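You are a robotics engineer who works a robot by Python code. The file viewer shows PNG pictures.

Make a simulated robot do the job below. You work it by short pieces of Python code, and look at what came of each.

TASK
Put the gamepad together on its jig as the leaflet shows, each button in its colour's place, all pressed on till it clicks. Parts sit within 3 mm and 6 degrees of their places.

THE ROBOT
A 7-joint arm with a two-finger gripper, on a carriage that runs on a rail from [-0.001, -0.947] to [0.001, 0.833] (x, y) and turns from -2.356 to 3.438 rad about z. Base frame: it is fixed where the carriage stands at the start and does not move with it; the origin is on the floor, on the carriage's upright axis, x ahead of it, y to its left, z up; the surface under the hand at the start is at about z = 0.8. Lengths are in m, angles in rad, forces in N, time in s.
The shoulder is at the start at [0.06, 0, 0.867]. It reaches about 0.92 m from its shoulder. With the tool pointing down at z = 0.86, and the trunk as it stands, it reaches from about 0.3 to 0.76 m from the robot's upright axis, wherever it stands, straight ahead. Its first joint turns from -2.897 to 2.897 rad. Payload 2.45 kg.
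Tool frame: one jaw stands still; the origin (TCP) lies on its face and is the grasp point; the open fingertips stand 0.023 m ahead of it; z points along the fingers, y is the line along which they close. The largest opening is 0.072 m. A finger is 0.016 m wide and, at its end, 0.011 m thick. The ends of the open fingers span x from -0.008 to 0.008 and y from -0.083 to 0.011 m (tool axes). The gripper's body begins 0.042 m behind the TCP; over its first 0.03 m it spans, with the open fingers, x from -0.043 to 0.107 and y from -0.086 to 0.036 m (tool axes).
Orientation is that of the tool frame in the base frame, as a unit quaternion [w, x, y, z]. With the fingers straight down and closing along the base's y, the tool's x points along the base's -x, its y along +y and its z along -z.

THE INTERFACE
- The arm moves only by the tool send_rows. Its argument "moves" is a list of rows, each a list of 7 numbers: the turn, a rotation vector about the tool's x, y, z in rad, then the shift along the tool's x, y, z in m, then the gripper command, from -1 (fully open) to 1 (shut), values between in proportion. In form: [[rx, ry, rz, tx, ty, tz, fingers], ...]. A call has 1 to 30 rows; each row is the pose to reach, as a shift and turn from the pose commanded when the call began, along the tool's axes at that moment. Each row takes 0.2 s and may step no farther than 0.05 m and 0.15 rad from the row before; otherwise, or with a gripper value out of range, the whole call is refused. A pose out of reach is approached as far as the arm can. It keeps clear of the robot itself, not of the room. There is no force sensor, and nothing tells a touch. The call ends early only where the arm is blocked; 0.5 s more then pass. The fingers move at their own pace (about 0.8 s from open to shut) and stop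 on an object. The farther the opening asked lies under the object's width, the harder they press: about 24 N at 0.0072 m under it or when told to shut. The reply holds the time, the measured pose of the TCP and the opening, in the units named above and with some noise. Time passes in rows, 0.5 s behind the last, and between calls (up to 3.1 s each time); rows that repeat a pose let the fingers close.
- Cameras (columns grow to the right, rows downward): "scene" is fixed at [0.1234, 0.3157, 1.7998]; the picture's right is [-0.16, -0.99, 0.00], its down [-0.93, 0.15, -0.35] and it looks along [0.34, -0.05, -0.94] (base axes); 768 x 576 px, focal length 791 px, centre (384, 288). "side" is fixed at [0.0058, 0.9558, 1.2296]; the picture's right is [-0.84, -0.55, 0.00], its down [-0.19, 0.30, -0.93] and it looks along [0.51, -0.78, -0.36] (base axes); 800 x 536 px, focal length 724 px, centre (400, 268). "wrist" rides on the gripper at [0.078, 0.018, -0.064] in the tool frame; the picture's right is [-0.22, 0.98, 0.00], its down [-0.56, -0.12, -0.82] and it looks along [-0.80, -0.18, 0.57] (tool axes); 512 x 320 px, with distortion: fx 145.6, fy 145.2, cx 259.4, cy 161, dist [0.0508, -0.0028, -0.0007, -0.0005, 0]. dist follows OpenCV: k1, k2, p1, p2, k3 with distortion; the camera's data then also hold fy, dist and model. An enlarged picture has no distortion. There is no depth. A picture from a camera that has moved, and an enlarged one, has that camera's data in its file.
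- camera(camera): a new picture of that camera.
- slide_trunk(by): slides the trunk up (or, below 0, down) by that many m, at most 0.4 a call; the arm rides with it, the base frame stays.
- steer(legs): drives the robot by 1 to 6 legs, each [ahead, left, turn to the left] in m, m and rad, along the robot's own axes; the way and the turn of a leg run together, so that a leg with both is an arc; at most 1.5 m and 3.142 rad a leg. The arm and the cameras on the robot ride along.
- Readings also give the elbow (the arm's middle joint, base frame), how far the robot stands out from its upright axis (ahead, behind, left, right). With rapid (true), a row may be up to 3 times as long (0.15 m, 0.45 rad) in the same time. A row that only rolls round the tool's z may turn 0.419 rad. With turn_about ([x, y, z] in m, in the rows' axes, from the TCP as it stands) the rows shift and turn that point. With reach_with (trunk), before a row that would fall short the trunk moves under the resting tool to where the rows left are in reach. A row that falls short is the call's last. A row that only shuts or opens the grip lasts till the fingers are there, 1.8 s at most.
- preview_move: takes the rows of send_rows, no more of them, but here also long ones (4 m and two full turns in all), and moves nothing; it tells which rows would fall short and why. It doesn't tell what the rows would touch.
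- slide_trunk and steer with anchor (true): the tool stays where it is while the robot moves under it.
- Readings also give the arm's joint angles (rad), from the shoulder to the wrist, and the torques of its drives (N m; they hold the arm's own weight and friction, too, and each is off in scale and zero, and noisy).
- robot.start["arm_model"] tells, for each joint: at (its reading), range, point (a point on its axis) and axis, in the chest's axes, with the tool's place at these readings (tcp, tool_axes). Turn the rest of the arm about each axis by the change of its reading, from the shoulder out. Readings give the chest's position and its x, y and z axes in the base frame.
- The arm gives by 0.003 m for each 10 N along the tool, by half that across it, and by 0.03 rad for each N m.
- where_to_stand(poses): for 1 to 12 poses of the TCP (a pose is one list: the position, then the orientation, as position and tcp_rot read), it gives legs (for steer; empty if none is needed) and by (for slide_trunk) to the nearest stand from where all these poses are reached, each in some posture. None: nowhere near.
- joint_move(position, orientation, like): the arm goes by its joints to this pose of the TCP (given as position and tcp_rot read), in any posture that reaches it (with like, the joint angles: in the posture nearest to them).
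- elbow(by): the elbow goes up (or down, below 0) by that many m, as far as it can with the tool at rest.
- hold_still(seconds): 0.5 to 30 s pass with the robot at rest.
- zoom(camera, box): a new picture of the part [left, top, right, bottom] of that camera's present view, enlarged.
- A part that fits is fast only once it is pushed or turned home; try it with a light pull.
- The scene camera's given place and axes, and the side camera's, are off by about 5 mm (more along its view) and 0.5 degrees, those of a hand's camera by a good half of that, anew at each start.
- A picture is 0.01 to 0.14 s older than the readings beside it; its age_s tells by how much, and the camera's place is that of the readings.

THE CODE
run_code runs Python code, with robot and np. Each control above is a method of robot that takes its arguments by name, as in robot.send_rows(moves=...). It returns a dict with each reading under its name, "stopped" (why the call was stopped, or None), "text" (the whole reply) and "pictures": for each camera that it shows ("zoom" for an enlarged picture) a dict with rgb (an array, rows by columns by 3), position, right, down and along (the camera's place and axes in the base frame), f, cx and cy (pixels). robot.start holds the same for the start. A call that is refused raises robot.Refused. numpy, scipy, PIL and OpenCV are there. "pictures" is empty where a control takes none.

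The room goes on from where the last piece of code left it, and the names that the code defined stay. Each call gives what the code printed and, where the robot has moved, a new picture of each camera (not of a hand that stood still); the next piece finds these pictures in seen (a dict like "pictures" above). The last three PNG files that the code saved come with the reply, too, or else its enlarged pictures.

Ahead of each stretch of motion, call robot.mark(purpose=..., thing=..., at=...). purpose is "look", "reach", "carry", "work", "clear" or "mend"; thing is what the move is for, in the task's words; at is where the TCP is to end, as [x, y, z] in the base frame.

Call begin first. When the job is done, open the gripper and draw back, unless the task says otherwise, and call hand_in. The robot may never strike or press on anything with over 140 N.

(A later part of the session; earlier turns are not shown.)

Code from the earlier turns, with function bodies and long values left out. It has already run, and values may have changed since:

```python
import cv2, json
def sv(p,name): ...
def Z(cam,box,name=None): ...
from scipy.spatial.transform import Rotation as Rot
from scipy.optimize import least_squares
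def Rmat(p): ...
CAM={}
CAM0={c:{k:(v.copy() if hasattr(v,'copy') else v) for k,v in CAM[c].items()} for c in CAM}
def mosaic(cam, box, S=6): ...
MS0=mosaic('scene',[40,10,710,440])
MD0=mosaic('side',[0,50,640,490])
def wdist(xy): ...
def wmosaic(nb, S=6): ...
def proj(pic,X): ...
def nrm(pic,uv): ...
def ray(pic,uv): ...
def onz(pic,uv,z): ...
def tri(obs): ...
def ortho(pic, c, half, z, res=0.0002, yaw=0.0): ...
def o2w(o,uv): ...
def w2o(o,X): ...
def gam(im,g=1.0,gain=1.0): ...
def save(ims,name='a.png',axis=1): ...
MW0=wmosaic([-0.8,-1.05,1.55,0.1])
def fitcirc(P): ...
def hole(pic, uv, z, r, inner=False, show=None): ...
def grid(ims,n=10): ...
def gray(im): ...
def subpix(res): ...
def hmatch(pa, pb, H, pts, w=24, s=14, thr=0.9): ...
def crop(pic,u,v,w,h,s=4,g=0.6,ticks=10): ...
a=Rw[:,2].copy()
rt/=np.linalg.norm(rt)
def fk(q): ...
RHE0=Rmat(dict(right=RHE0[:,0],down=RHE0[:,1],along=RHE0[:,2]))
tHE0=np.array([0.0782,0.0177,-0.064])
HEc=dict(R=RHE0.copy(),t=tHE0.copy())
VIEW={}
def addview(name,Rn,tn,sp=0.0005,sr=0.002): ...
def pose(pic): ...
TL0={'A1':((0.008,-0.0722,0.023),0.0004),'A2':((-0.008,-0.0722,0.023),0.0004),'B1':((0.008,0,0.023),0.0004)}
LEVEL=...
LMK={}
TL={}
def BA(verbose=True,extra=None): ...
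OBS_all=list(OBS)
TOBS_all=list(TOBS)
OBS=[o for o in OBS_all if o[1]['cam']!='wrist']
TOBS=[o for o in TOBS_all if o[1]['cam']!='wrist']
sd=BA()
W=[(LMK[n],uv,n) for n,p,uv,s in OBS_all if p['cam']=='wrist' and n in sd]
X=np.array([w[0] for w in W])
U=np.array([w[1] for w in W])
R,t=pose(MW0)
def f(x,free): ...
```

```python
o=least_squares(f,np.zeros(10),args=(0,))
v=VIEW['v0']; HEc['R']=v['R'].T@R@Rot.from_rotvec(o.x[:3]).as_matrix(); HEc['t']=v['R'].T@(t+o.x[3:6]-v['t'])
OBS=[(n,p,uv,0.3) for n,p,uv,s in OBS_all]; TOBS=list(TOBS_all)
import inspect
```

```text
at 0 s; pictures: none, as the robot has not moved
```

```python
def BA(verbose=True,robust=False):
    from collections import defaultdict
    import scipy.sparse as sp
    by=defaultdict(list)
    for n,p,uv,s in OBS: by[n].append((p,uv))
    names=[n for n in by if len(by[n])>1]
    for n in names: LMK[n]=tri(by[n])[0]
    tn=list(TL0); vn=list(VIEW)
    iv={v:18+6*i for i,v in enumerate(vn)}; k=18+6*len(vn)
    it={n:k+3*i for i,n in enumerate(tn)}; k+=3*len(tn)
    k0=k
    il={n:k+3*i for i,n in enumerate(names)}; k+=3*len(names)
    x0=np.zeros(k)
    for j,c in enumerate(['scene','side']):
        x0[6*j:6*j+3]=Rot.from_matrix(CAM0[c]['R'].T@CAM[c]['R']).as_rotvec(); x0[6*j+3:6*j+6]=CAM0[c]['R'].T@(CAM[c]['t']-CAM0[c]['t'])
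    x0[12:15]=Rot.from_matrix(RHE0.T@HEc['R']).as_rotvec(); x0[15:18]=HEc['t']-tHE0
    for v in vn:
        x0[iv[v]:iv[v]+3]=Rot.from_matrix(VIEW[v]['R0'].T@VIEW[v]['R']).as_rotvec(); x0[iv[v]+3:iv[v]+6]=VIEW[v]['t']-VIEW[v]['t0']
    for n in tn: x0[it[n]:it[n]+3]=TL.get(n,TL0[n][0])
    for n in names: x0[il[n]:il[n]+3]=LMK[n]
    ob=[(n,p,nrm(p,uv),s/p['f'],False) for n,p,uv,s in OBS if n in il]+[(n,p,nrm(p,uv),s/p['f'],True) for n,p,uv,s in TOBS]
    N=np.array([o[2] for o in ob]); S=np.array([o[3] for o in ob]); istool=np.array([o[4] for o in ob])
    ix=np.array([(it if o[4] else il)[o[0]] for o in ob])
    ci=np.array([{'scene':0,'side':1}.get(o[1]['cam'],2+vn.index(o[1]['view']) if o[1]['cam']=='wrist' else 0) for o in ob])
    vi=np.array([vn.index(o[1]['view']) if o[1].get('view') in vn else 0 for o in ob])
    VR0=np.array([VIEW[v]['R0'] for v in vn]); Vt0=np.array([VIEW[v]['t0'] for v in vn])
    sig=np.r_[[.009]*3,.005,.005,.01,[.009]*3,.005,.005,.01,[.005]*3,[.003]*3]
    sig=np.r_[sig,np.concatenate([[VIEW[v]['sr']]*3+[VIEW[v]['sp']]*3 for v in vn]),np.concatenate([np.ones(3)*TL0[n][1] for n in tn])]
    mu=np.r_[np.zeros(18+6*len(vn)),np.concatenate([TL0[n][0] for n in tn])]
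    lev=[([il[n]+2 for n in g if n in il],s) for g,s in LEVEL]; lev=[l for l in lev if len(l[0])>1]
    def unpack(x):
        Rs=[CAM0[c]['R']@Rot.from_rotvec(x[6*j:6*j+3]).as_matrix() for j,c in enumerate(['scene','side'])]
        ts=[CAM0[c]['t']+CAM0[c]['R']@x[6*j+3:6*j+6] for j,c in enumerate(['scene','side'])]
        Rh=RHE0@Rot.from_rotvec(x[12:15]).as_matrix(); th=tHE0+x[15:18]
        xv=x[18:18+6*len(vn)].reshape(-1,6)
        VR=VR0@Rot.from_rotvec(xv[:,:3]).as_matrix(); Vt=Vt0+xv[:,3:]
        return np.concatenate([Rs,VR@Rh]),np.concatenate([ts,Vt+VR@th]),Rh,th,VR,Vt
    wt=np.ones(len(ob))
    def res(x):
        CR,Ct,Rh,th,VR,Vt=unpack(x)
        X=x[ix[:,None]+np.arange(3)]
        X=np.where(istool[:,None],np.einsum('nij,nj->ni',VR[vi],X)+Vt[vi],X)
        q=np.einsum('nji,nj->ni',CR[ci],X-Ct[ci])
        e=(q[:,:2]/q[:,2:]-N)/S[:,None]*wt[:,None]
        return np.concatenate([e.ravel(),(x[:len(mu)]-mu)/sig]+[(x[g]-x[g].mean())/s for g,s in lev])
    x=x0.copy()
    for iter in range(12):
        r0=res(x)
        if robust and iter>=2:
            e=np.linalg.norm(r0[:2*len(ob)].reshape(-1,2),axis=1)/wt; wt[:]=1/np.sqrt(1+(e/3)**2); r0=res(x)
        J=np.zeros((len(r0),k))
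        for j in range(k):
            d=np.zeros(k); d[j]=1e-7; J[:,j]=(res(x+d)-r0)/1e-7
        dx=np.linalg.solve(J.T@J,-J.T@r0); x+=dx
        if np.abs(dx).max()<3e-6 and iter>2: break
    CR,Ct,Rh,th,VR,Vt=unpack(x)
    for j,c in enumerate(['scene','side']): CAM[c]['R']=CR[j]; CAM[c]['t']=Ct[j]
    HEc['R']=Rh;HEc['t']=th
    for i,v in enumerate(vn): VIEW[v]['R']=VR[i];VIEW[v]['t']=Vt[i]
    for n in tn: TL[n]=x[it[n]:it[n]+3].copy()
    for n in names: LMK[n]=x[il[n]:il[n]+3].copy()
    r0=res(x); C=np.linalg.inv(J.T@J); sd=np.sqrt(np.diag(C))
    if verbose:
        print('chi2',r0@r0,len(r0)-k,iter)
        print('scene',x[:6]*1000,sd[:6]*1000); print('side',x[6:12]*1000,sd[6:12]*1000); print('HE',x[12:18]*1000,sd[12:18]*1000)
        for v in vn: print(v,x[iv[v]:iv[v]+6]*1000)
        for n in tn: print(n,TL[n]*1000)
        e=np.linalg.norm(r0[:2*len(ob)].reshape(-1,2),axis=1)/wt
        print('worst',[(ob[i][0],ob[i][1]['cam'],ob[i][1].get('view'),round(float(e[i]),1)) for i in np.argsort(-e)[:6]])
    return {n:sd[il[n]:il[n]+3] for n in names}
sd=BA()
for n in LMK:
    if n[0]!='L': print(n,LMK[n],sd.get(n,np.zeros(3))*1000)
```

```text
chi2 24.460101087767274 336 3
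scene [  2.3857  -1.5733 -16.2576  -1.11    -4.9449   5.8603] [1.6741 1.6848 2.8171 1.8845 1.6195 4.5101]
side [ 1.7849 -0.6558  2.4073 -2.6383 -3.0601 10.3482] [1.2305 2.7409 2.0461 2.9746 1.632  5.4457]
HE [-2.4081  5.0739  0.1959  5.4993  1.2635 -0.9833] [2.3176 2.7252 2.5013 0.5551 0.4956 0.5639]
v0 [-0.5213 -0.6002  0.0466 -0.0938  0.0121 -0.0228]
A1 [  7.9239 -72.2198  23.0073]
A2 [ -7.6043 -72.4987  23.0829]
B1 [ 7.6428  0.3038 22.9419]
worst [('L1253_924', 'wrist', 'v0', 0.8), ('L1130_910', 'wrist', 'v0', 0.7), ('L1516_923', 'wrist', 'v0', 0.7), ('A2', 'wrist', 'v0', 0.6), ('L1386_898', 'wrist', 'v0', 0.6), ('B1', 'scene', 'v0', 0.6)]
fL [0.5653 0.0908 0.8204] [0.9488 0.835  1.3176]
fR [0.5652 0.0611 0.8204] [0.9382 0.7756 1.3176]
fW [0.5741 0.0472 0.8204] [0.9699 0.7689 1.3181]
fN [0.5859 0.0353 0.8204] [1.0167 0.7749 1.3187]
fE [0.574  0.0235 0.8204] [0.9706 0.7543 1.3181]
fS [0.5622 0.0354 0.8204] [0.9245 0.7445 1.3174]
p1W [ 0.4701 -0.0048  0.8156] [0.7211 0.6848 1.3313]
p1S [ 0.4581 -0.0167  0.8156] [0.713  0.7042 1.3316]
p1N [ 0.4819 -0.0167  0.8156] [0.7447 0.7054 1.3317]
p1E [ 0.47   -0.0286  0.8156] [0.7321 0.7296 1.332 ]
p2W [ 0.4087 -0.0592  0.8087] [0.7626 0.8228 1.3788]
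p2N [ 0.4222 -0.0692  0.8087] [0.7609 0.8441 1.379 ]
p2E [ 0.4122 -0.0827  0.8087] [0.7797 0.8976 1.3799]
p2S [ 0.3987 -0.0727  0.8087] [0.7849 0.8769 1.3798]
t2 [ 0.5024 -0.0911  0.8192] [0.8437 0.8958 1.3339]
b1 [0.4051 0.2287 0.8038] [0.9908 1.2787 1.3857]
b2 [0.3884 0.203  0.8038] [0.9695 1.1748 1.3851]
b3 [0.3603 0.2578 0.8038] [1.1337 1.413  1.3872]
b4 [0.3436 0.2321 0.8038] [1.1277 1.31   1.3865]
t1 [0.4892 0.2608 0.8151] [1.0015 1.4423 1.3485]
at 0 s; pictures: none, as the robot has not moved
```

```python
def ogrid(o,step=0.005,g=1.0,gain=1.0,lines=False):
    im=np.ascontiguousarray(gam(o['rgb'],g,gain)); H,W=im.shape[:2]
    loc=abs(o['yaw'])>1e-9 or o.get('loc')
    c0=np.zeros(2) if loc else o['c']
    for k in range(int(np.ceil((c0[0]-o['hx'])/step)),int((c0[0]+o['hx'])/step)+1):
        v=int(round((o['hx']-(k*step-c0[0]))/o['res']-.5)); big=k%2==0
        cv2.line(im,(0,v),(10 if big else 5,v),(255,255,0),1)
        if big: cv2.putText(im,'%d'%round(k*step*1000),(12,v+4),0,.38,(255,255,0),1,cv2.LINE_AA)
        if big and lines: im[min(max(v,0),H-1),::4]=(255,255,0)
    for k in range(int(np.ceil((c0[1]-o['hy'])/step)),int((c0[1]+o['hy'])/step)+1):
        u=int(round((o['hy']-(k*step-c0[1]))/o['res']-.5)); big=k%2==0
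        cv2.line(im,(u,0),(u,10 if big else 5),(255,255,0),1)
        if big: cv2.putText(im,'%d'%round(k*step*1000),(u-10,22),0,.38,(255,255,0),1,cv2.LINE_AA)
        if big and lines: im[::4,min(max(u,0),W-1)]=(255,255,0)
    return im
o=ortho(MS0,[0.652,0.076],(0.056,0.088),0.815,0.000125)
save(ogrid(o,g=0.6,gain=1.6),'a.png')
save(crop(MD0,2260,1340,280,170,2.5,g=0.5,ticks=20),'b.png')
o=ortho(MS0,[0.452,0.408],(0.075,0.11),0.808,0.00016)
save(ogrid(o,g=0.8),'c.png')
```

```text
at 0 s; pictures: a.png, b.png, c.png
```

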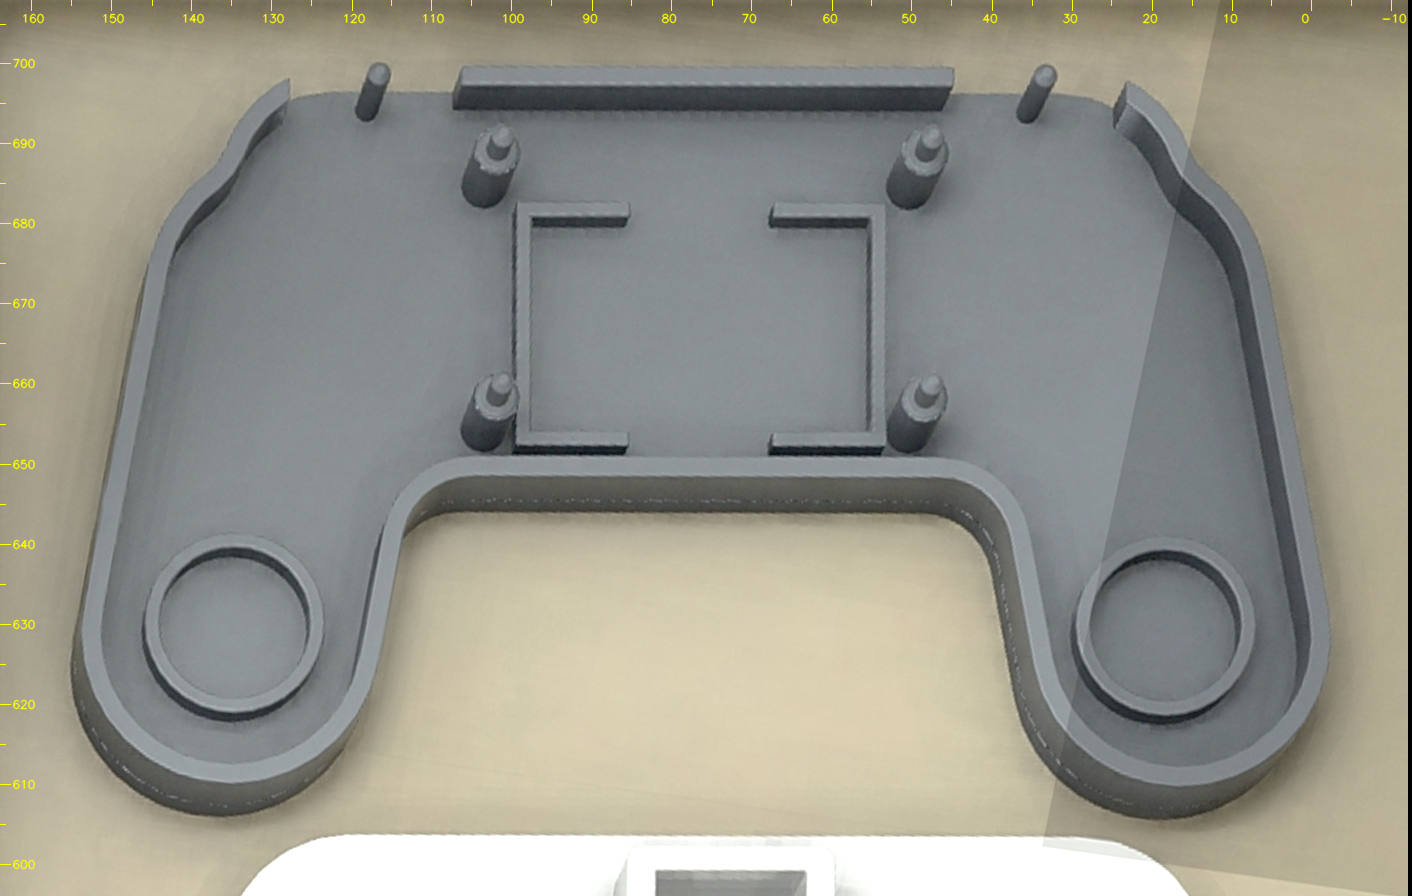

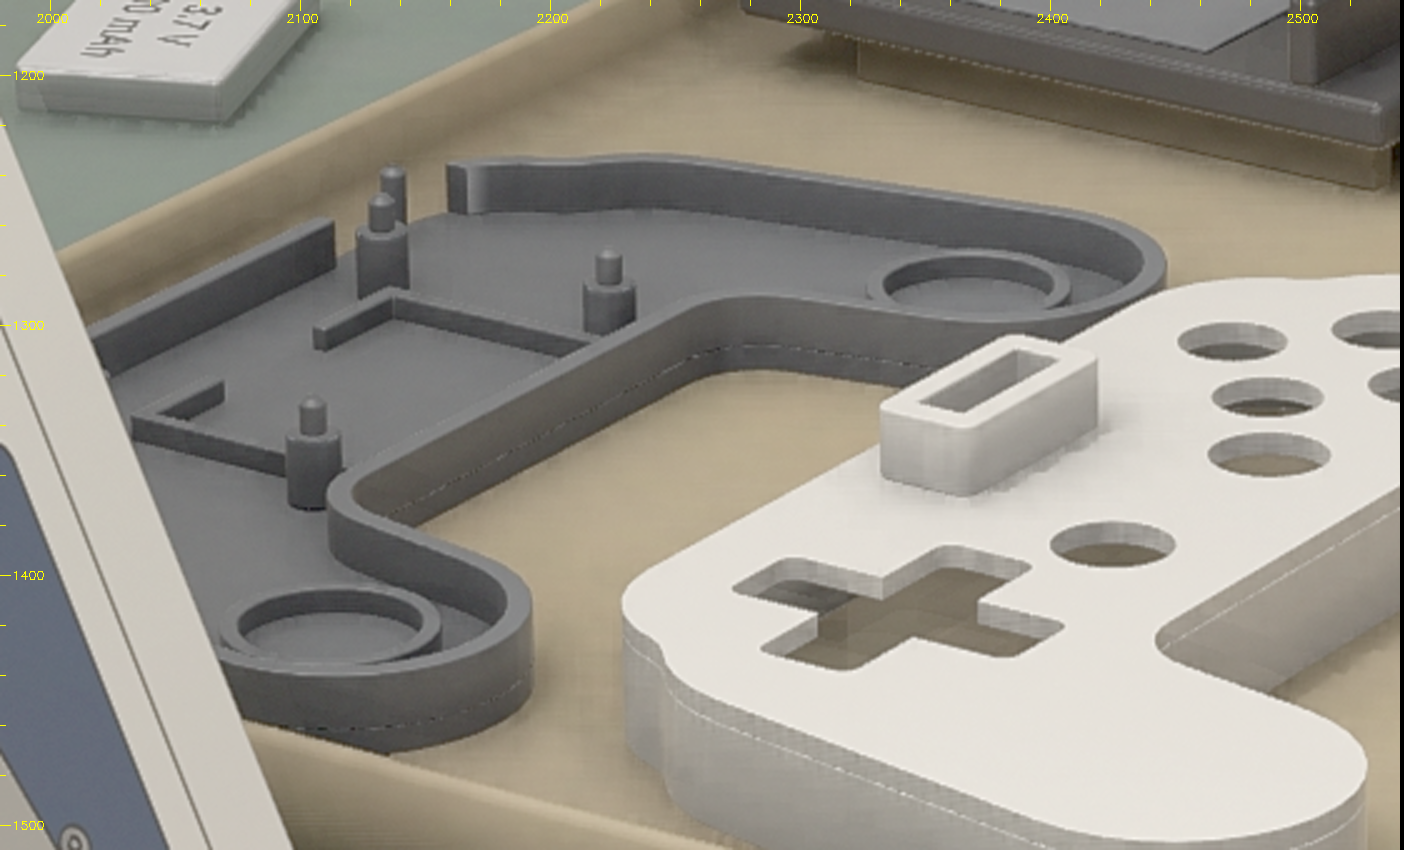

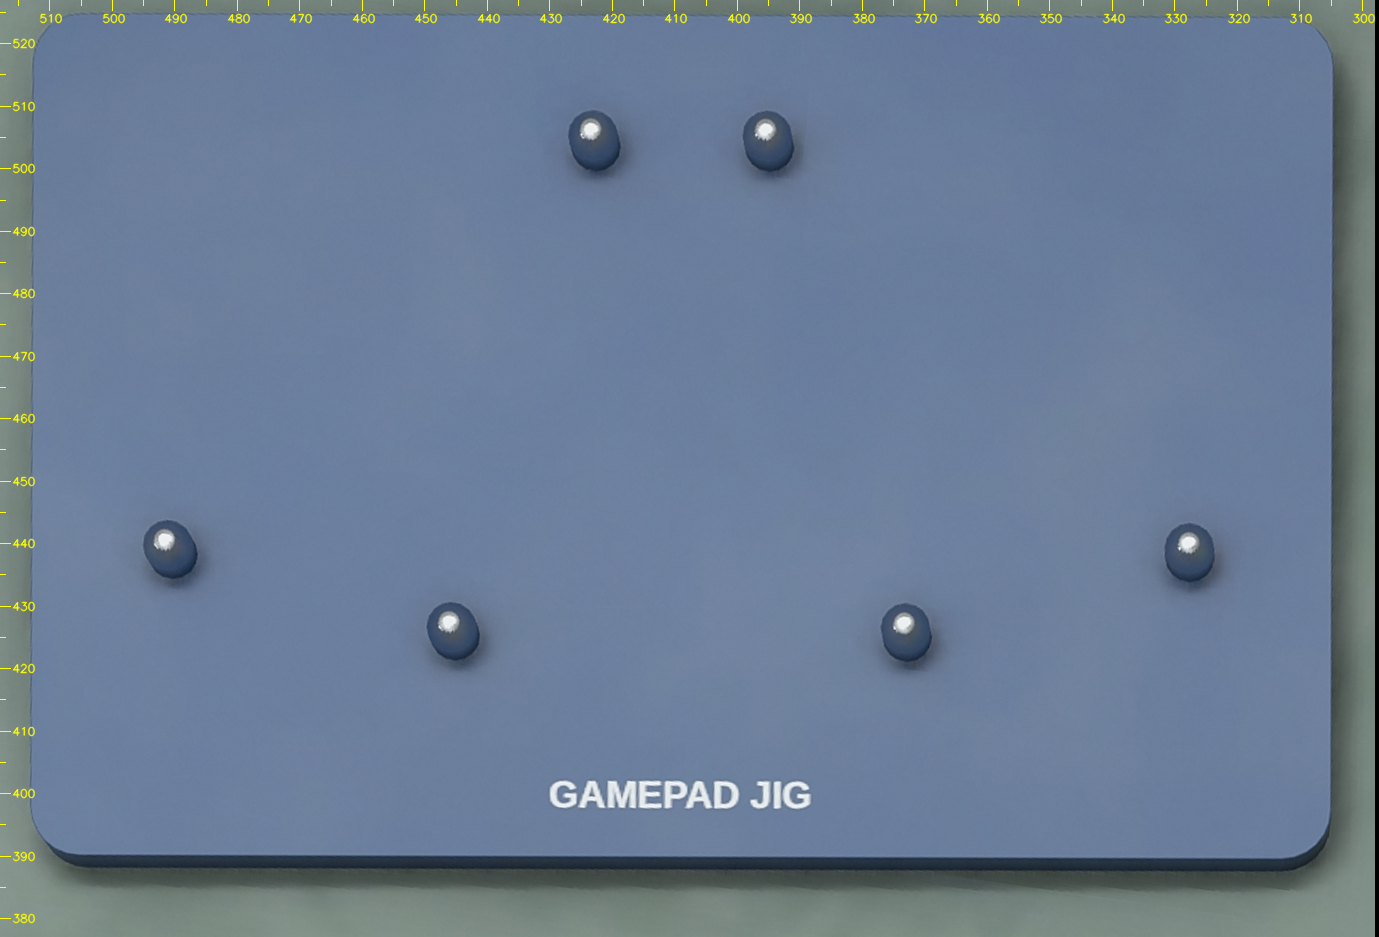

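```python
def vortho(pic,P,hw,z0,z1,res=0.00008,dirn=None,g=0.7,gain=1.0,label=None):
    R,t=pose(pic)
    if dirn is None:
        d=np.array([P[0]-t[0],P[1]-t[1],0.]); d/=np.linalg.norm(d); dirn=np.array([d[1],-d[0],0])
    dirn=np.array(dirn,float)
    s=-hw+(np.arange(int(round(2*hw/res)))+.5)*res; z=z1-(np.arange(int(round((z1-z0)/res)))+.5)*res
    Zz,Ss=np.meshgrid(z,s,indexing='ij')
    X=np.stack([P[0]+dirn[0]*Ss,P[1]+dirn[1]*Ss,Zz],-1)
    uv=proj(pic,X).astype(np.float32)-.5
    im=np.ascontiguousarray(gam(cv2.remap(pic['rgb'],uv[...,0],uv[...,1],cv2.INTER_CUBIC),g,gain))
    for k in range(int(np.ceil(z0*1000)),int(z1*1000)+1):
        v=int(round((z1-k/1000)/res-.5)); cv2.line(im,(0,v),(10 if k%5==0 else 4,v),(255,255,0),1)
        if k%5==0:
            cv2.putText(im,str(k),(12,v+4),0,.38,(255,255,0),1,cv2.LINE_AA); im[min(max(v,0),im.shape[0]-1),40::6]=(255,255,0)
    for k in range(-int(hw*1000),int(hw*1000)+1):
        u=int(round((hw+k/1000)/res-.5)); cv2.line(im,(u,0),(u,10 if k%5==0 else 4),(255,255,0),1)
        if k%5==0: cv2.putText(im,str(k),(u-5,22),0,.38,(255,255,0),1,cv2.LINE_AA)
    if label: cv2.putText(im,label,(45,im.shape[0]-6),0,.45,(255,255,255),1,cv2.LINE_AA)
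    return im
rough={'m1':((861,538),(861,513)),'m2':((1151,699),(1129,478)),'orange':((979,541),(929,481)),'teal':((921,584),(930,508)),'purple':((445,819),(815,785)),'pink':((1279,740),(1210,460)),
's1':((1227,667),(1137,450)),'s2':((1011,775),(1126,538)),'dpad':((993,635),(1006,499)),'peg':((442,571),(582,675)),'bat':((1007,162),(682,392))}
PP={}
for n,(a_,b_) in rough.items():
    PP[n],e=tri([(MS0,np.array(a_)*3.),(MD0,np.array(b_)*3.)]); print(n,PP[n],e*1000)
save(grid([vortho(MD0,PP[n],0.016,0.797,0.829,label=n) for n in ['m1','m2','orange','purple','s1','s2']],3),'a.png')
save(grid([vortho(MD0,PP[n],0.02,0.797,0.829,label=n) for n in ['dpad','peg']]+[vortho(MD0,LMK['t1'],0.02,0.797,0.829),vortho(MD0,(LMK['p2W']+LMK['p2E'])/2,0.02,0.797,0.829),vortho(MD0,(LMK['p1W']+LMK['p1E'])/2,0.02,0.797,0.829),vortho(MD0,PP['pink'],0.02,0.797,0.829)],3),'b.png')
save(grid([ogrid(ortho(MS0,PP[n],0.016,PP[n][2],0.0001),g=.6) for n in ['m1','m2','orange','teal','purple','pink','s1','s2']],4),'c.png')
```

```text
m1 [0.4868 0.145  0.8177] [0.184 0.184]
m2 [ 0.3527 -0.0191  0.817 ] [0.0211 0.0211]
orange [0.474  0.0681 0.8179] [0.0518 0.0518]
teal [0.4496 0.112  0.818 ] [0.0389 0.0389]
purple [0.3399 0.435  0.8136] [0.2457 0.2457]
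pink [ 0.3158 -0.0942  0.8142] [0.0622 0.0622]
s1 [ 0.3664 -0.0719  0.8191] [0.2569 0.2569]
s2 [0.317  0.0796 0.8154] [0.2719 0.2719]
dpad [0.4086 0.0732 0.8203] [0.6437 0.6437]
peg [0.5023 0.4219 0.8182] [0.0916 0.0916]
bat [ 0.7671 -0.0156  0.8085] [0.1942 0.1942]
at 0 s; pictures: a.png, b.png, c.png
```

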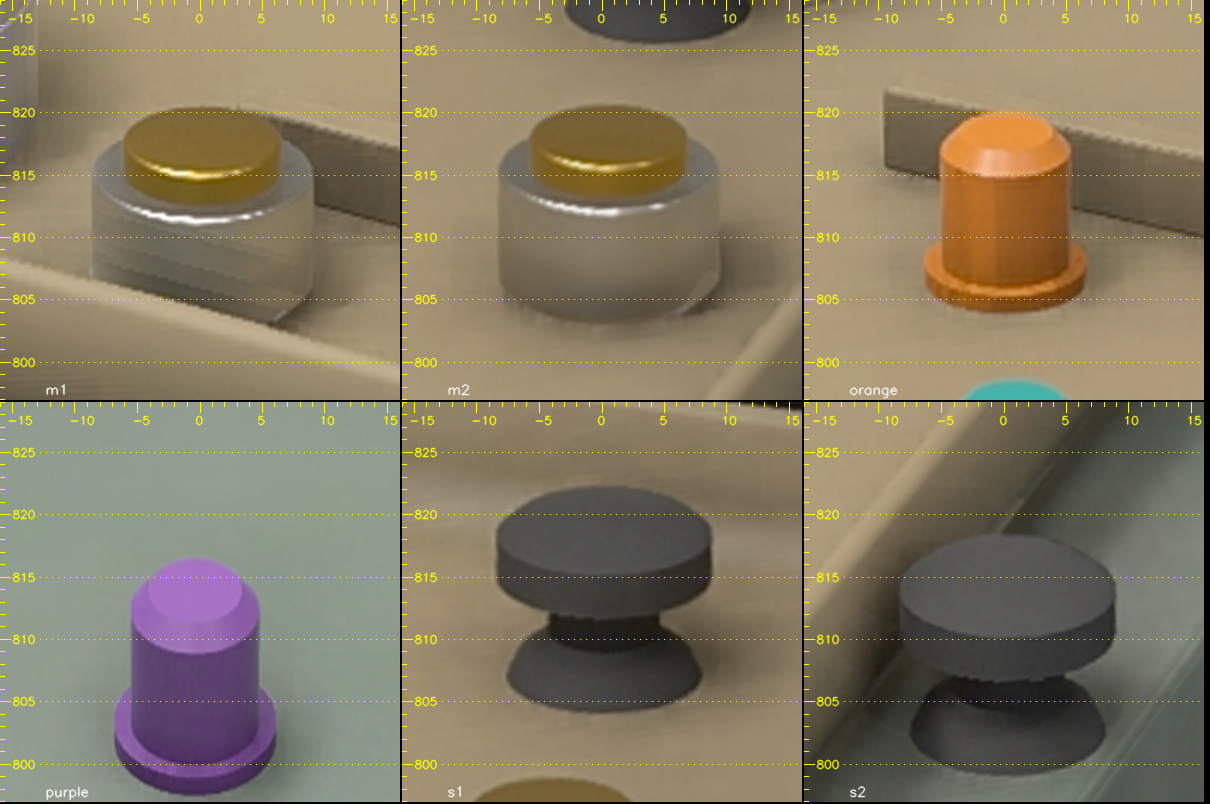

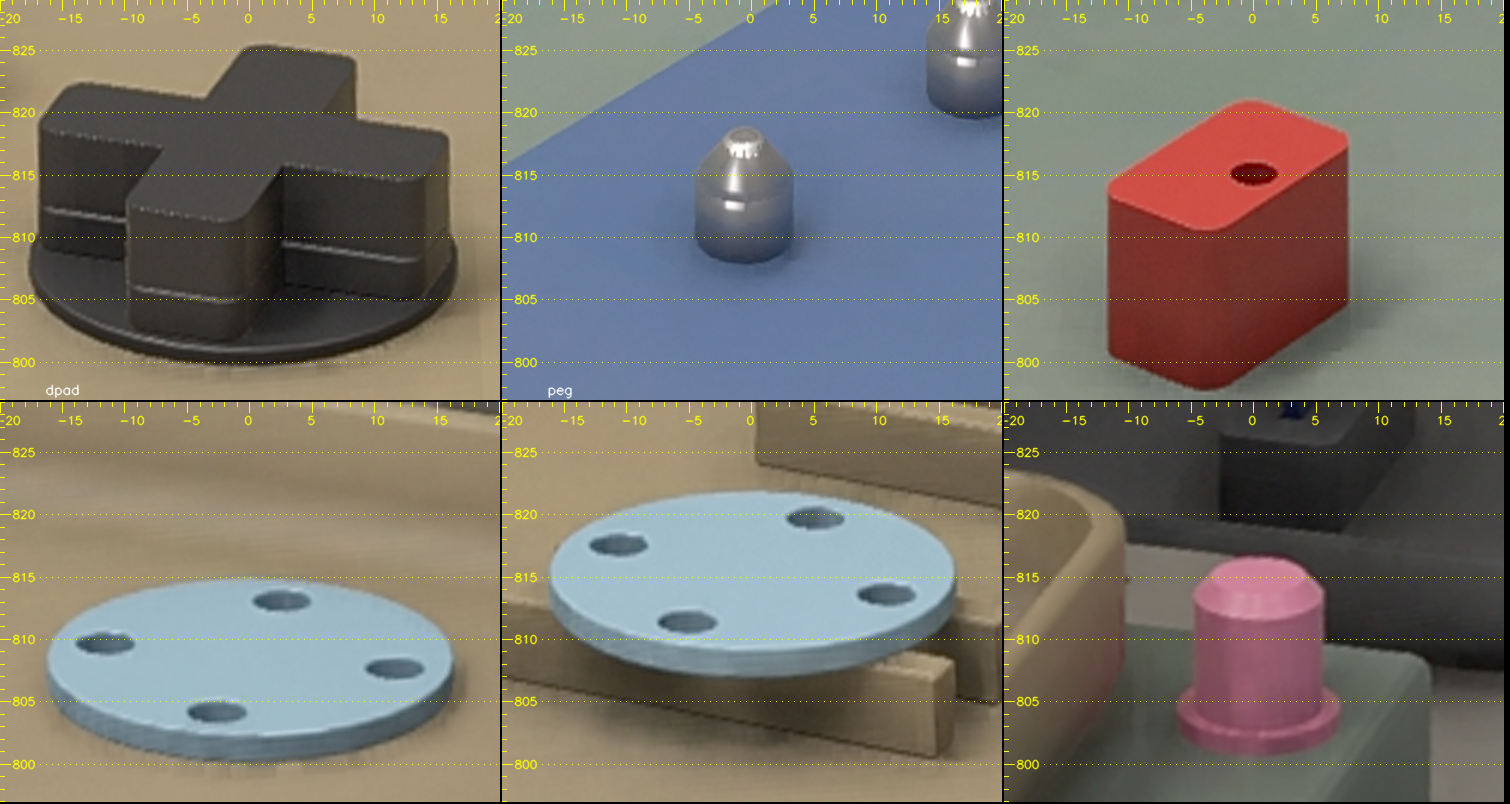

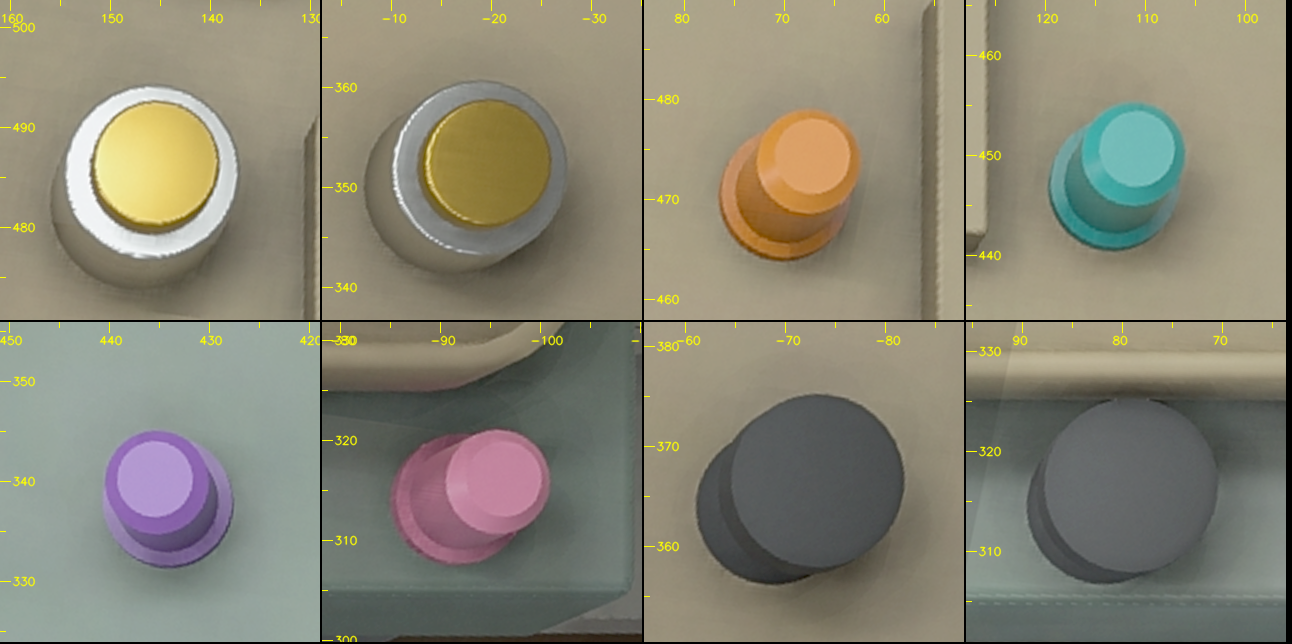

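```python
bc=(LMK['b1']+LMK['b2']+LMK['b3']+LMK['b4'])/4
dx=(LMK['b2']+LMK['b4']-LMK['b1']-LMK['b3'])/2; dy=(LMK['b1']+LMK['b2']-LMK['b3']-LMK['b4'])/2
print(bc,np.linalg.norm(dx),np.linalg.norm(dy),np.degrees(np.arctan2(dx[1],dx[0])),np.degrees(np.arctan2(-dy[0],dy[1])))
yb=np.arctan2(-dy[0],dy[1])
o=ortho(MS0,bc,(0.028,0.075),bc[2],0.00011,yaw=yb)
save([ogrid(o,g=.8),ogrid(ortho(MD0,bc,(0.028,0.075),bc[2],0.00011,yaw=yb),g=.8)],'a.png',0)
o=ortho(MS0,[0.557,0.076],(0.052,0.085),0.8204,0.000125)
save(ogrid(o,g=1),'b.png')
save(grid([ogrid(ortho(p,P,0.03,P[2],0.00013),g=.7) for p in (MS0,MD0) for P in (PP['bat'],LMK['t1'],LMK['t2'])],3),'c.png')
```

```text
[0.3744 0.2304 0.8038] 0.030670814611356928 0.05345139486550411 -123.01499666727733 -122.99459259026563
at 0 s; pictures: a.png, b.png, c.png
```

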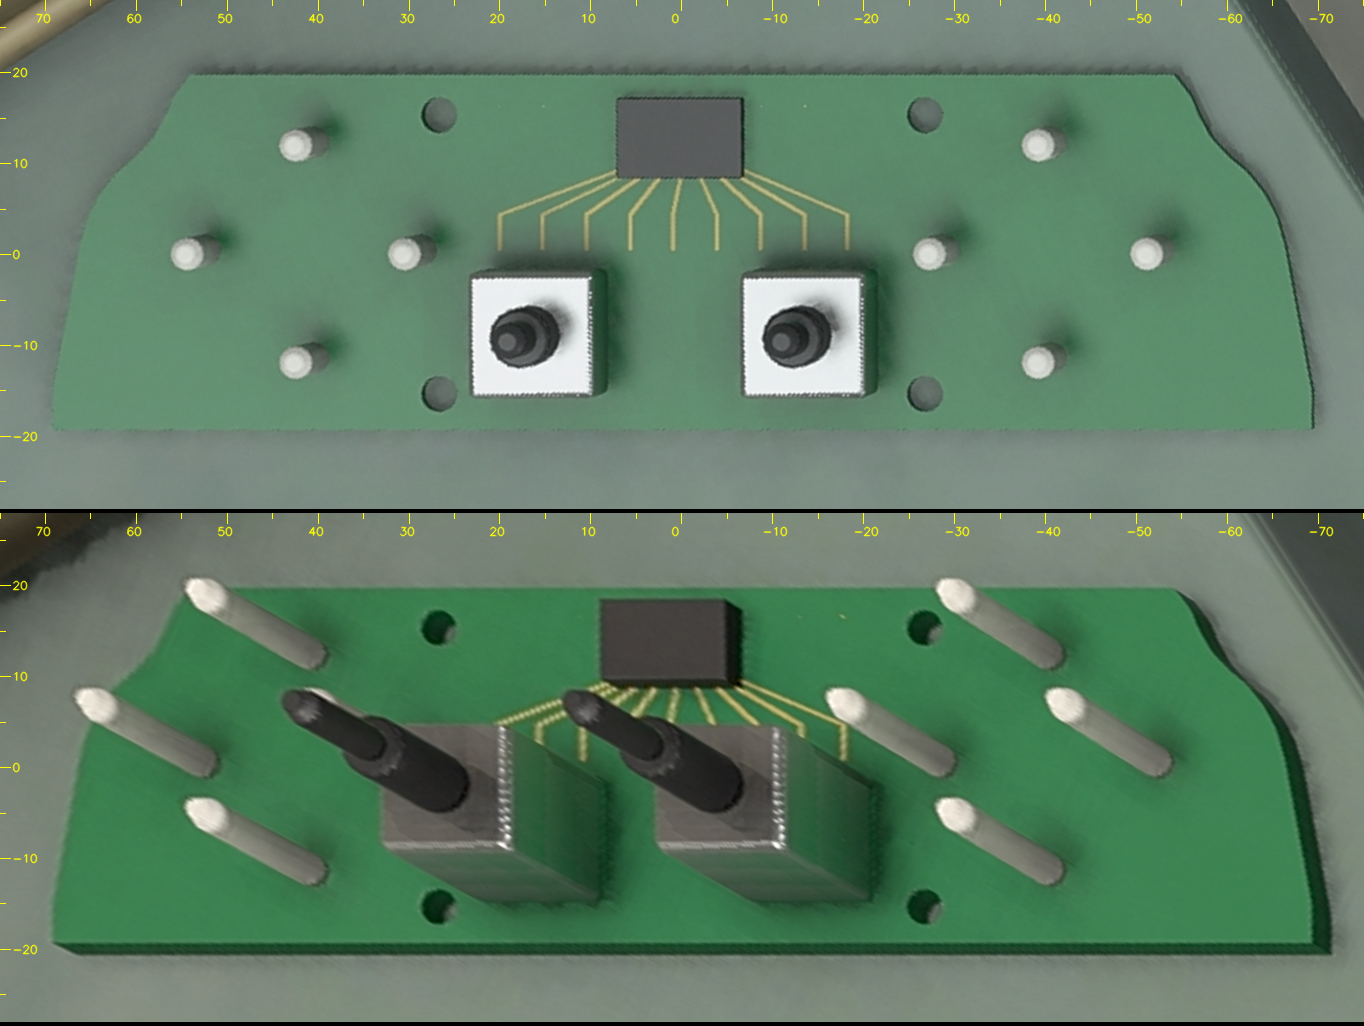

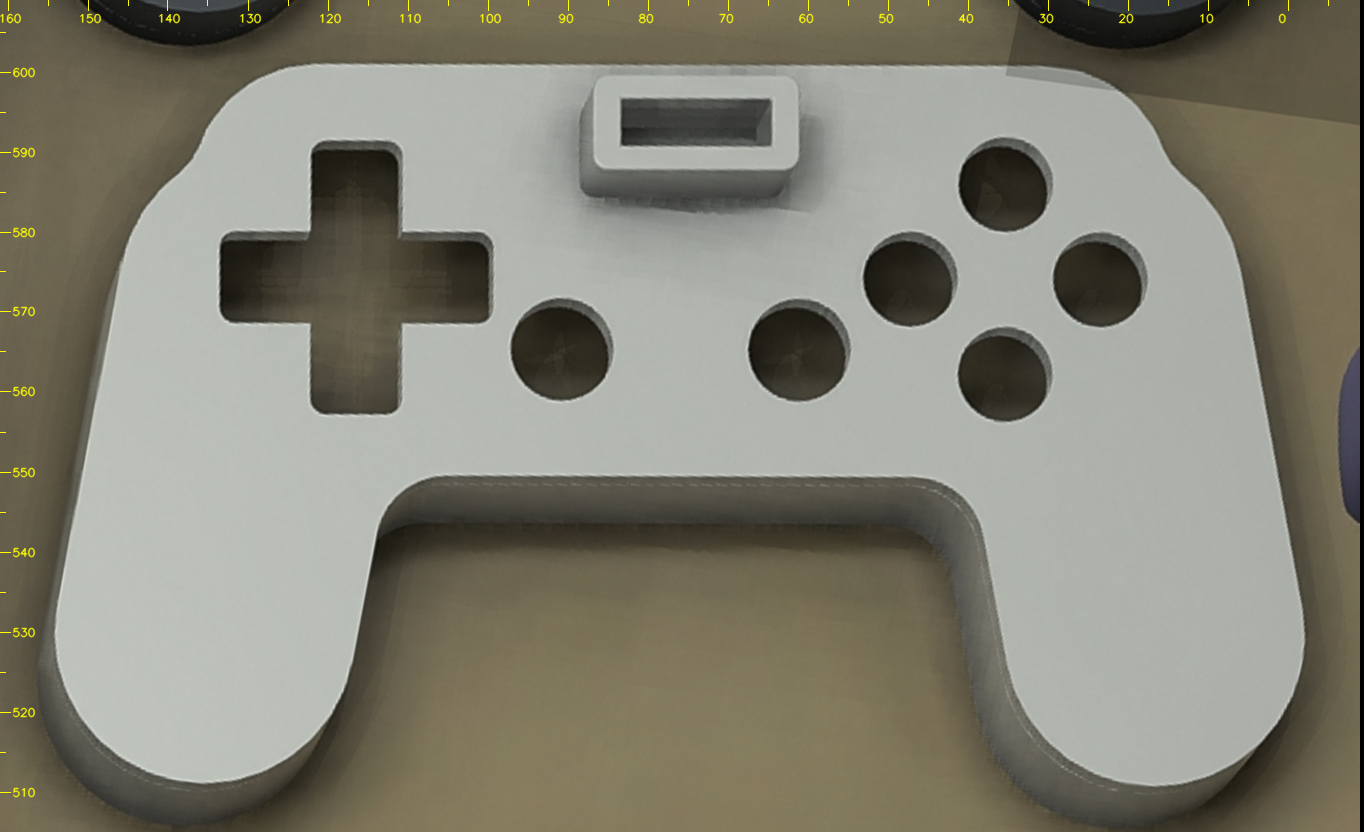

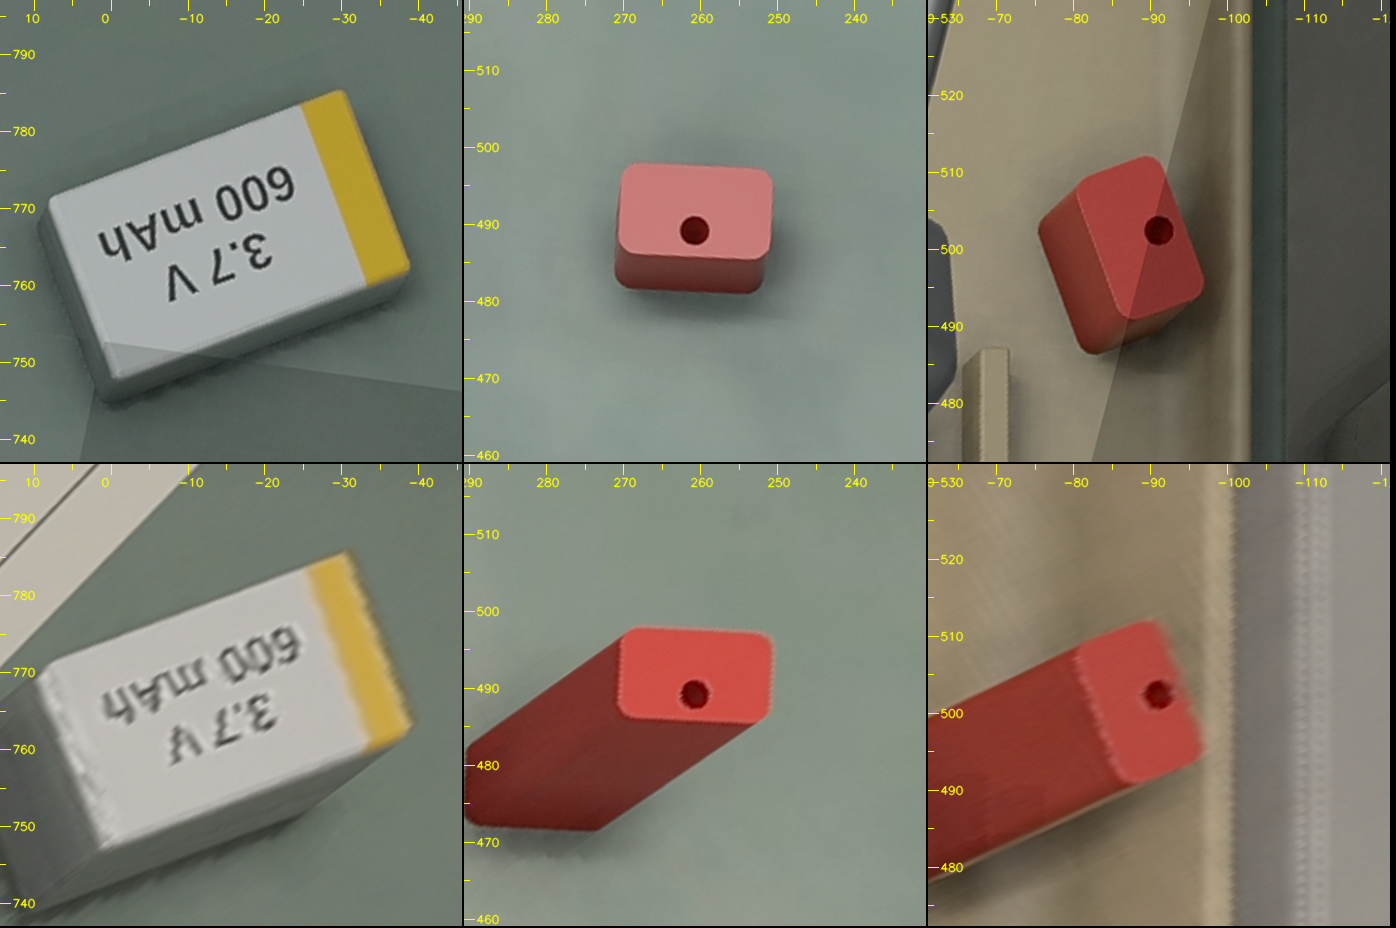

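```python
oB=ortho(MS0,[0.652,0.076],(0.056,0.088),0.815,0.000125)
def sp_(o,uv): return proj(o['pic'],o2w(o,uv))
cs=lambda u,v:np.array([1980+u/2.5,1170+v/2.5])
for n,a_,b_ in [('postNL',(502,382),(313,400)),('postNR',(932,383),(608,253)),('postFR',(933,134),(381,197)),('tpinR',(1046,72),(393,170)),('ringL',(233,624),(331,626)),('ringR',(1165,626),(969,287)),('wallend',(953,76),(329,220)),('postNLsh',(496,399),(313,440)),('bayFR',(878,211),(391,290)),('floor_bayend',(770,227),(326,348))]:
    X,e=tri([(MS0,sp_(oB,a_)),(MD0,cs(*b_))]); print(n,X*1000,e[0]*1000)
save(crop(MD0,2440,1160,200,100,3.5,g=0.45,ticks=20),'a.png')
save([ogrid(ortho(MW0,[0.665,-0.045],(0.07,0.04),z,0.00016),g=0.55,gain=1.3) for z in (0.82,0.836)],'b.png')
save(ogrid(ortho(MS0,[0.53,0.05],(0.26,0.2),0.815,0.0005),step=0.02,g=.8),'c.png')
L=np.array([LMK[n] for n in LMK if n[0]=='L']); cL=L.mean(0); nL=np.linalg.svd(L-cL)[2][2]; print(cL,nL)
def onplane(pic,uv,c,n):
    t,d=ray(pic,uv); return t+d*((c-t)@n/(d@n))
print([onplane(MS0,np.array(u)*3.,cL,nL) for u in [(12,17),(747,33),(730,460),(123,447)]])
```

```text
postNL [657.1574 102.5119 820.7481] 0.013232013315578358
postNR [657.2107  49.0017 820.4519] 0.030612100934807155
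postFR [687.8069  48.9763 820.9247] 0.053646128139068716
tpinR [697.3382  33.9836 817.6799] 0.10593410082947764
ringL [631.5737 134.2826 811.8517] 0.030507370593366646
ringR [631.3281  17.3997 811.8254] 0.03839643827557252
wallend [698.3693  44.7805 814.9014] 0.18451148997876876
postNLsh [657.5318 102.2389 816.0993] 0.001630497611949119
bayFR [683.1824  53.5711 812.3565] 0.07049322025181196
floor_bayend [682.5754  66.4555 809.8133] 0.04484330010792218
[0.6612 0.409  0.9306] [-0.8542  0.1415  0.5002]
[array([0.7727, 0.6058, 1.0653]), array([0.7051, 0.1975, 1.0653]), array([0.5588, 0.2218, 0.8086]), array([0.6261, 0.6307, 0.808 ])]
at 0 s; pictures: a.png, b.png, c.png
```

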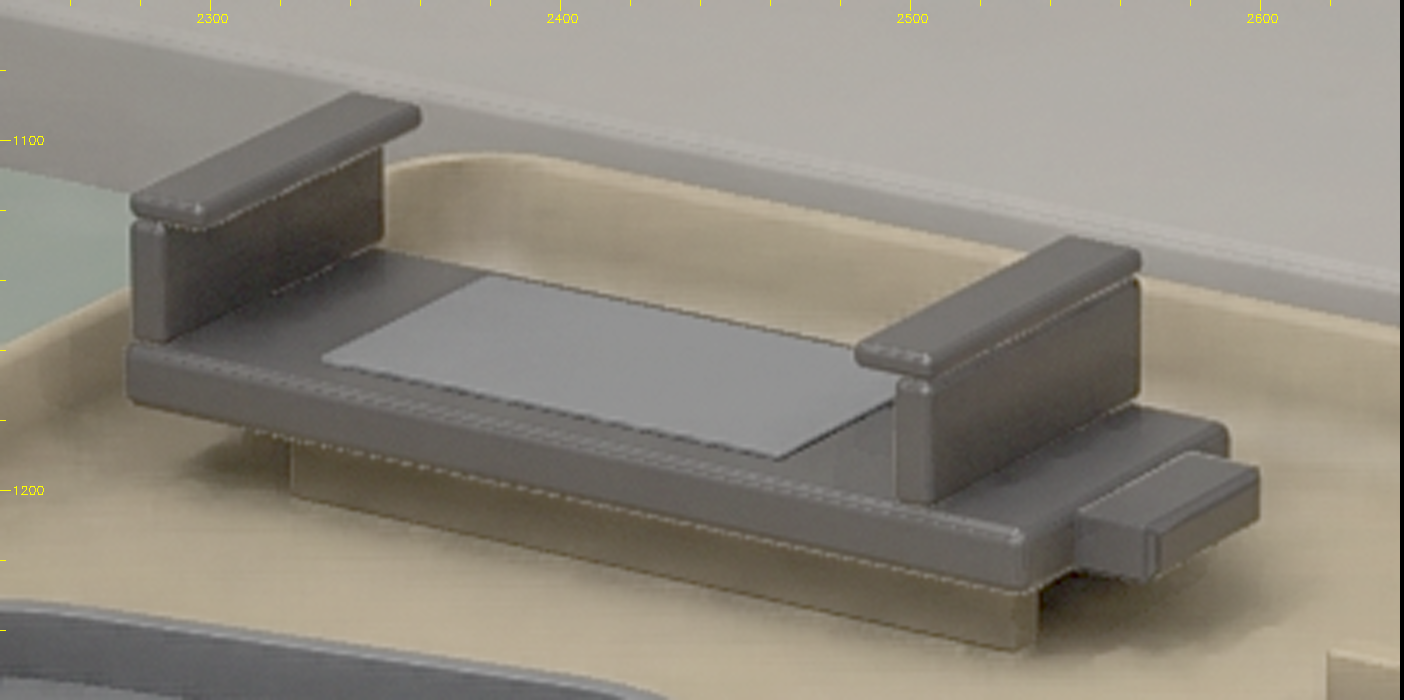

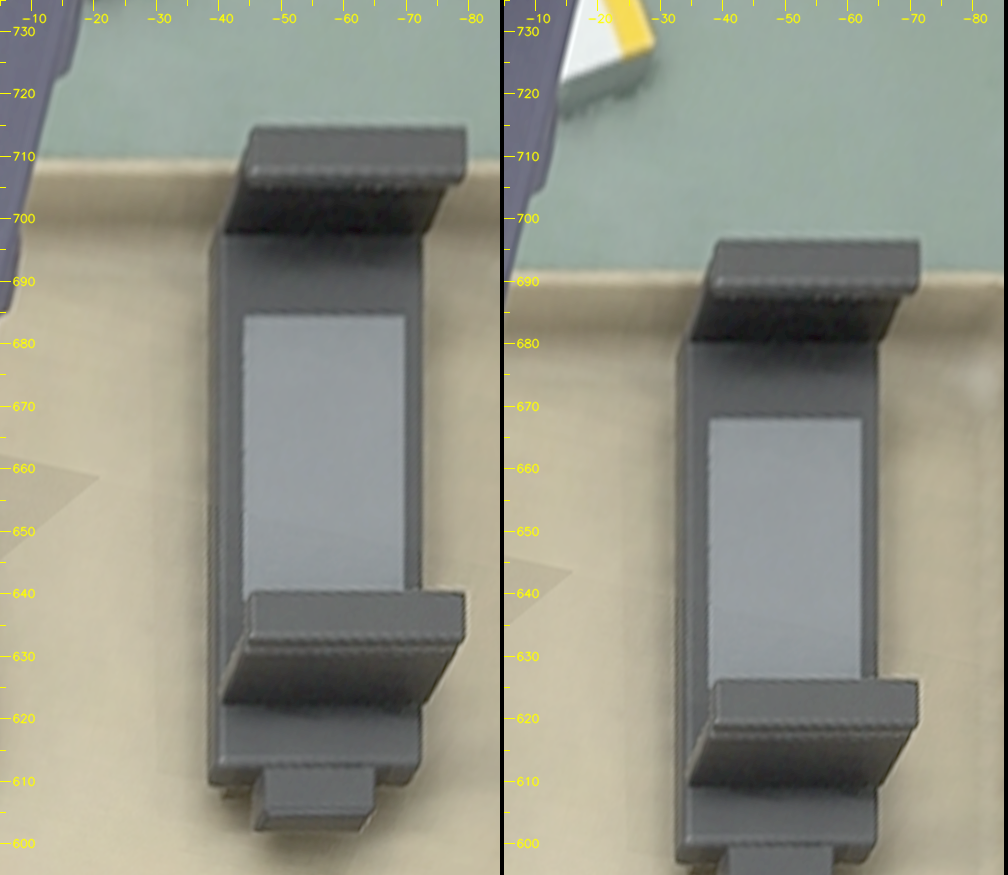

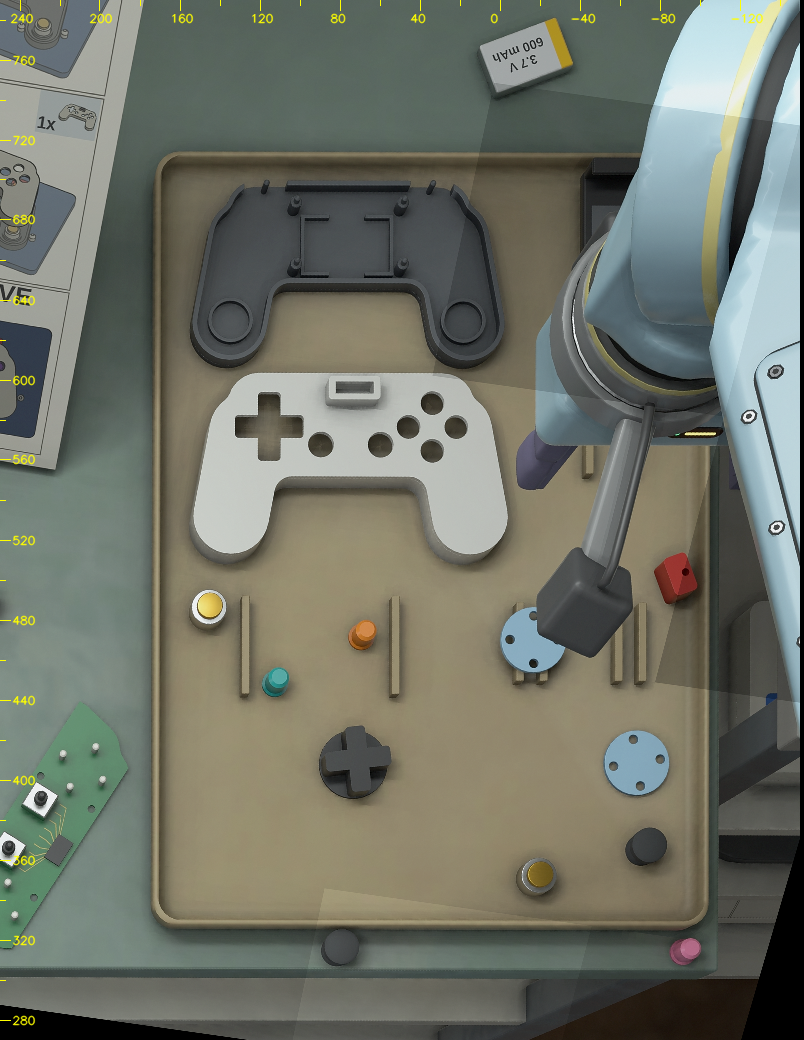

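```python
save([ogrid(ortho(p,[0.705,0.02],(0.02,0.06),0.817,0.0001),g=0.6,gain=1.3) for p in (MS0,MD0,MW0)],'a.png',0)
save([crop(MD0,3480,1420,130,110,3,g=0.7,ticks=20),crop(MD0,3130,1730,130,110,3,g=0.7,ticks=20)],'b.png')
# fixed finger profile in plane x_tool=+.008
v=VIEW['v0']
ys=np.arange(-0.006,0.022,0.00005); zs=np.arange(-0.02,0.027,0.00005)
Zz,Yy=np.meshgrid(zs,ys,indexing='ij')
ims=[]
for xx in (0.0076,0.004):
    X=np.stack([np.full_like(Zz,xx),Yy,Zz],-1)@v['R'].T+v['t']
    uv=proj(MW0,X).astype(np.float32)-.5
    im=np.ascontiguousarray(gam(cv2.remap(MW0['rgb'],uv[...,0],uv[...,1],cv2.INTER_CUBIC),.6))
    for k in range(-5,22,5): im[::6,int((k/1000+.006)/.00005)]=(255,255,0)
    for k in range(-17,27,5): im[int((k/1000+.02)/.00005),::6]=(255,255,0)
    ims.append(im)
save(ims,'c.png')
```

```text
at 0 s; pictures: a.png, b.png, c.png
```

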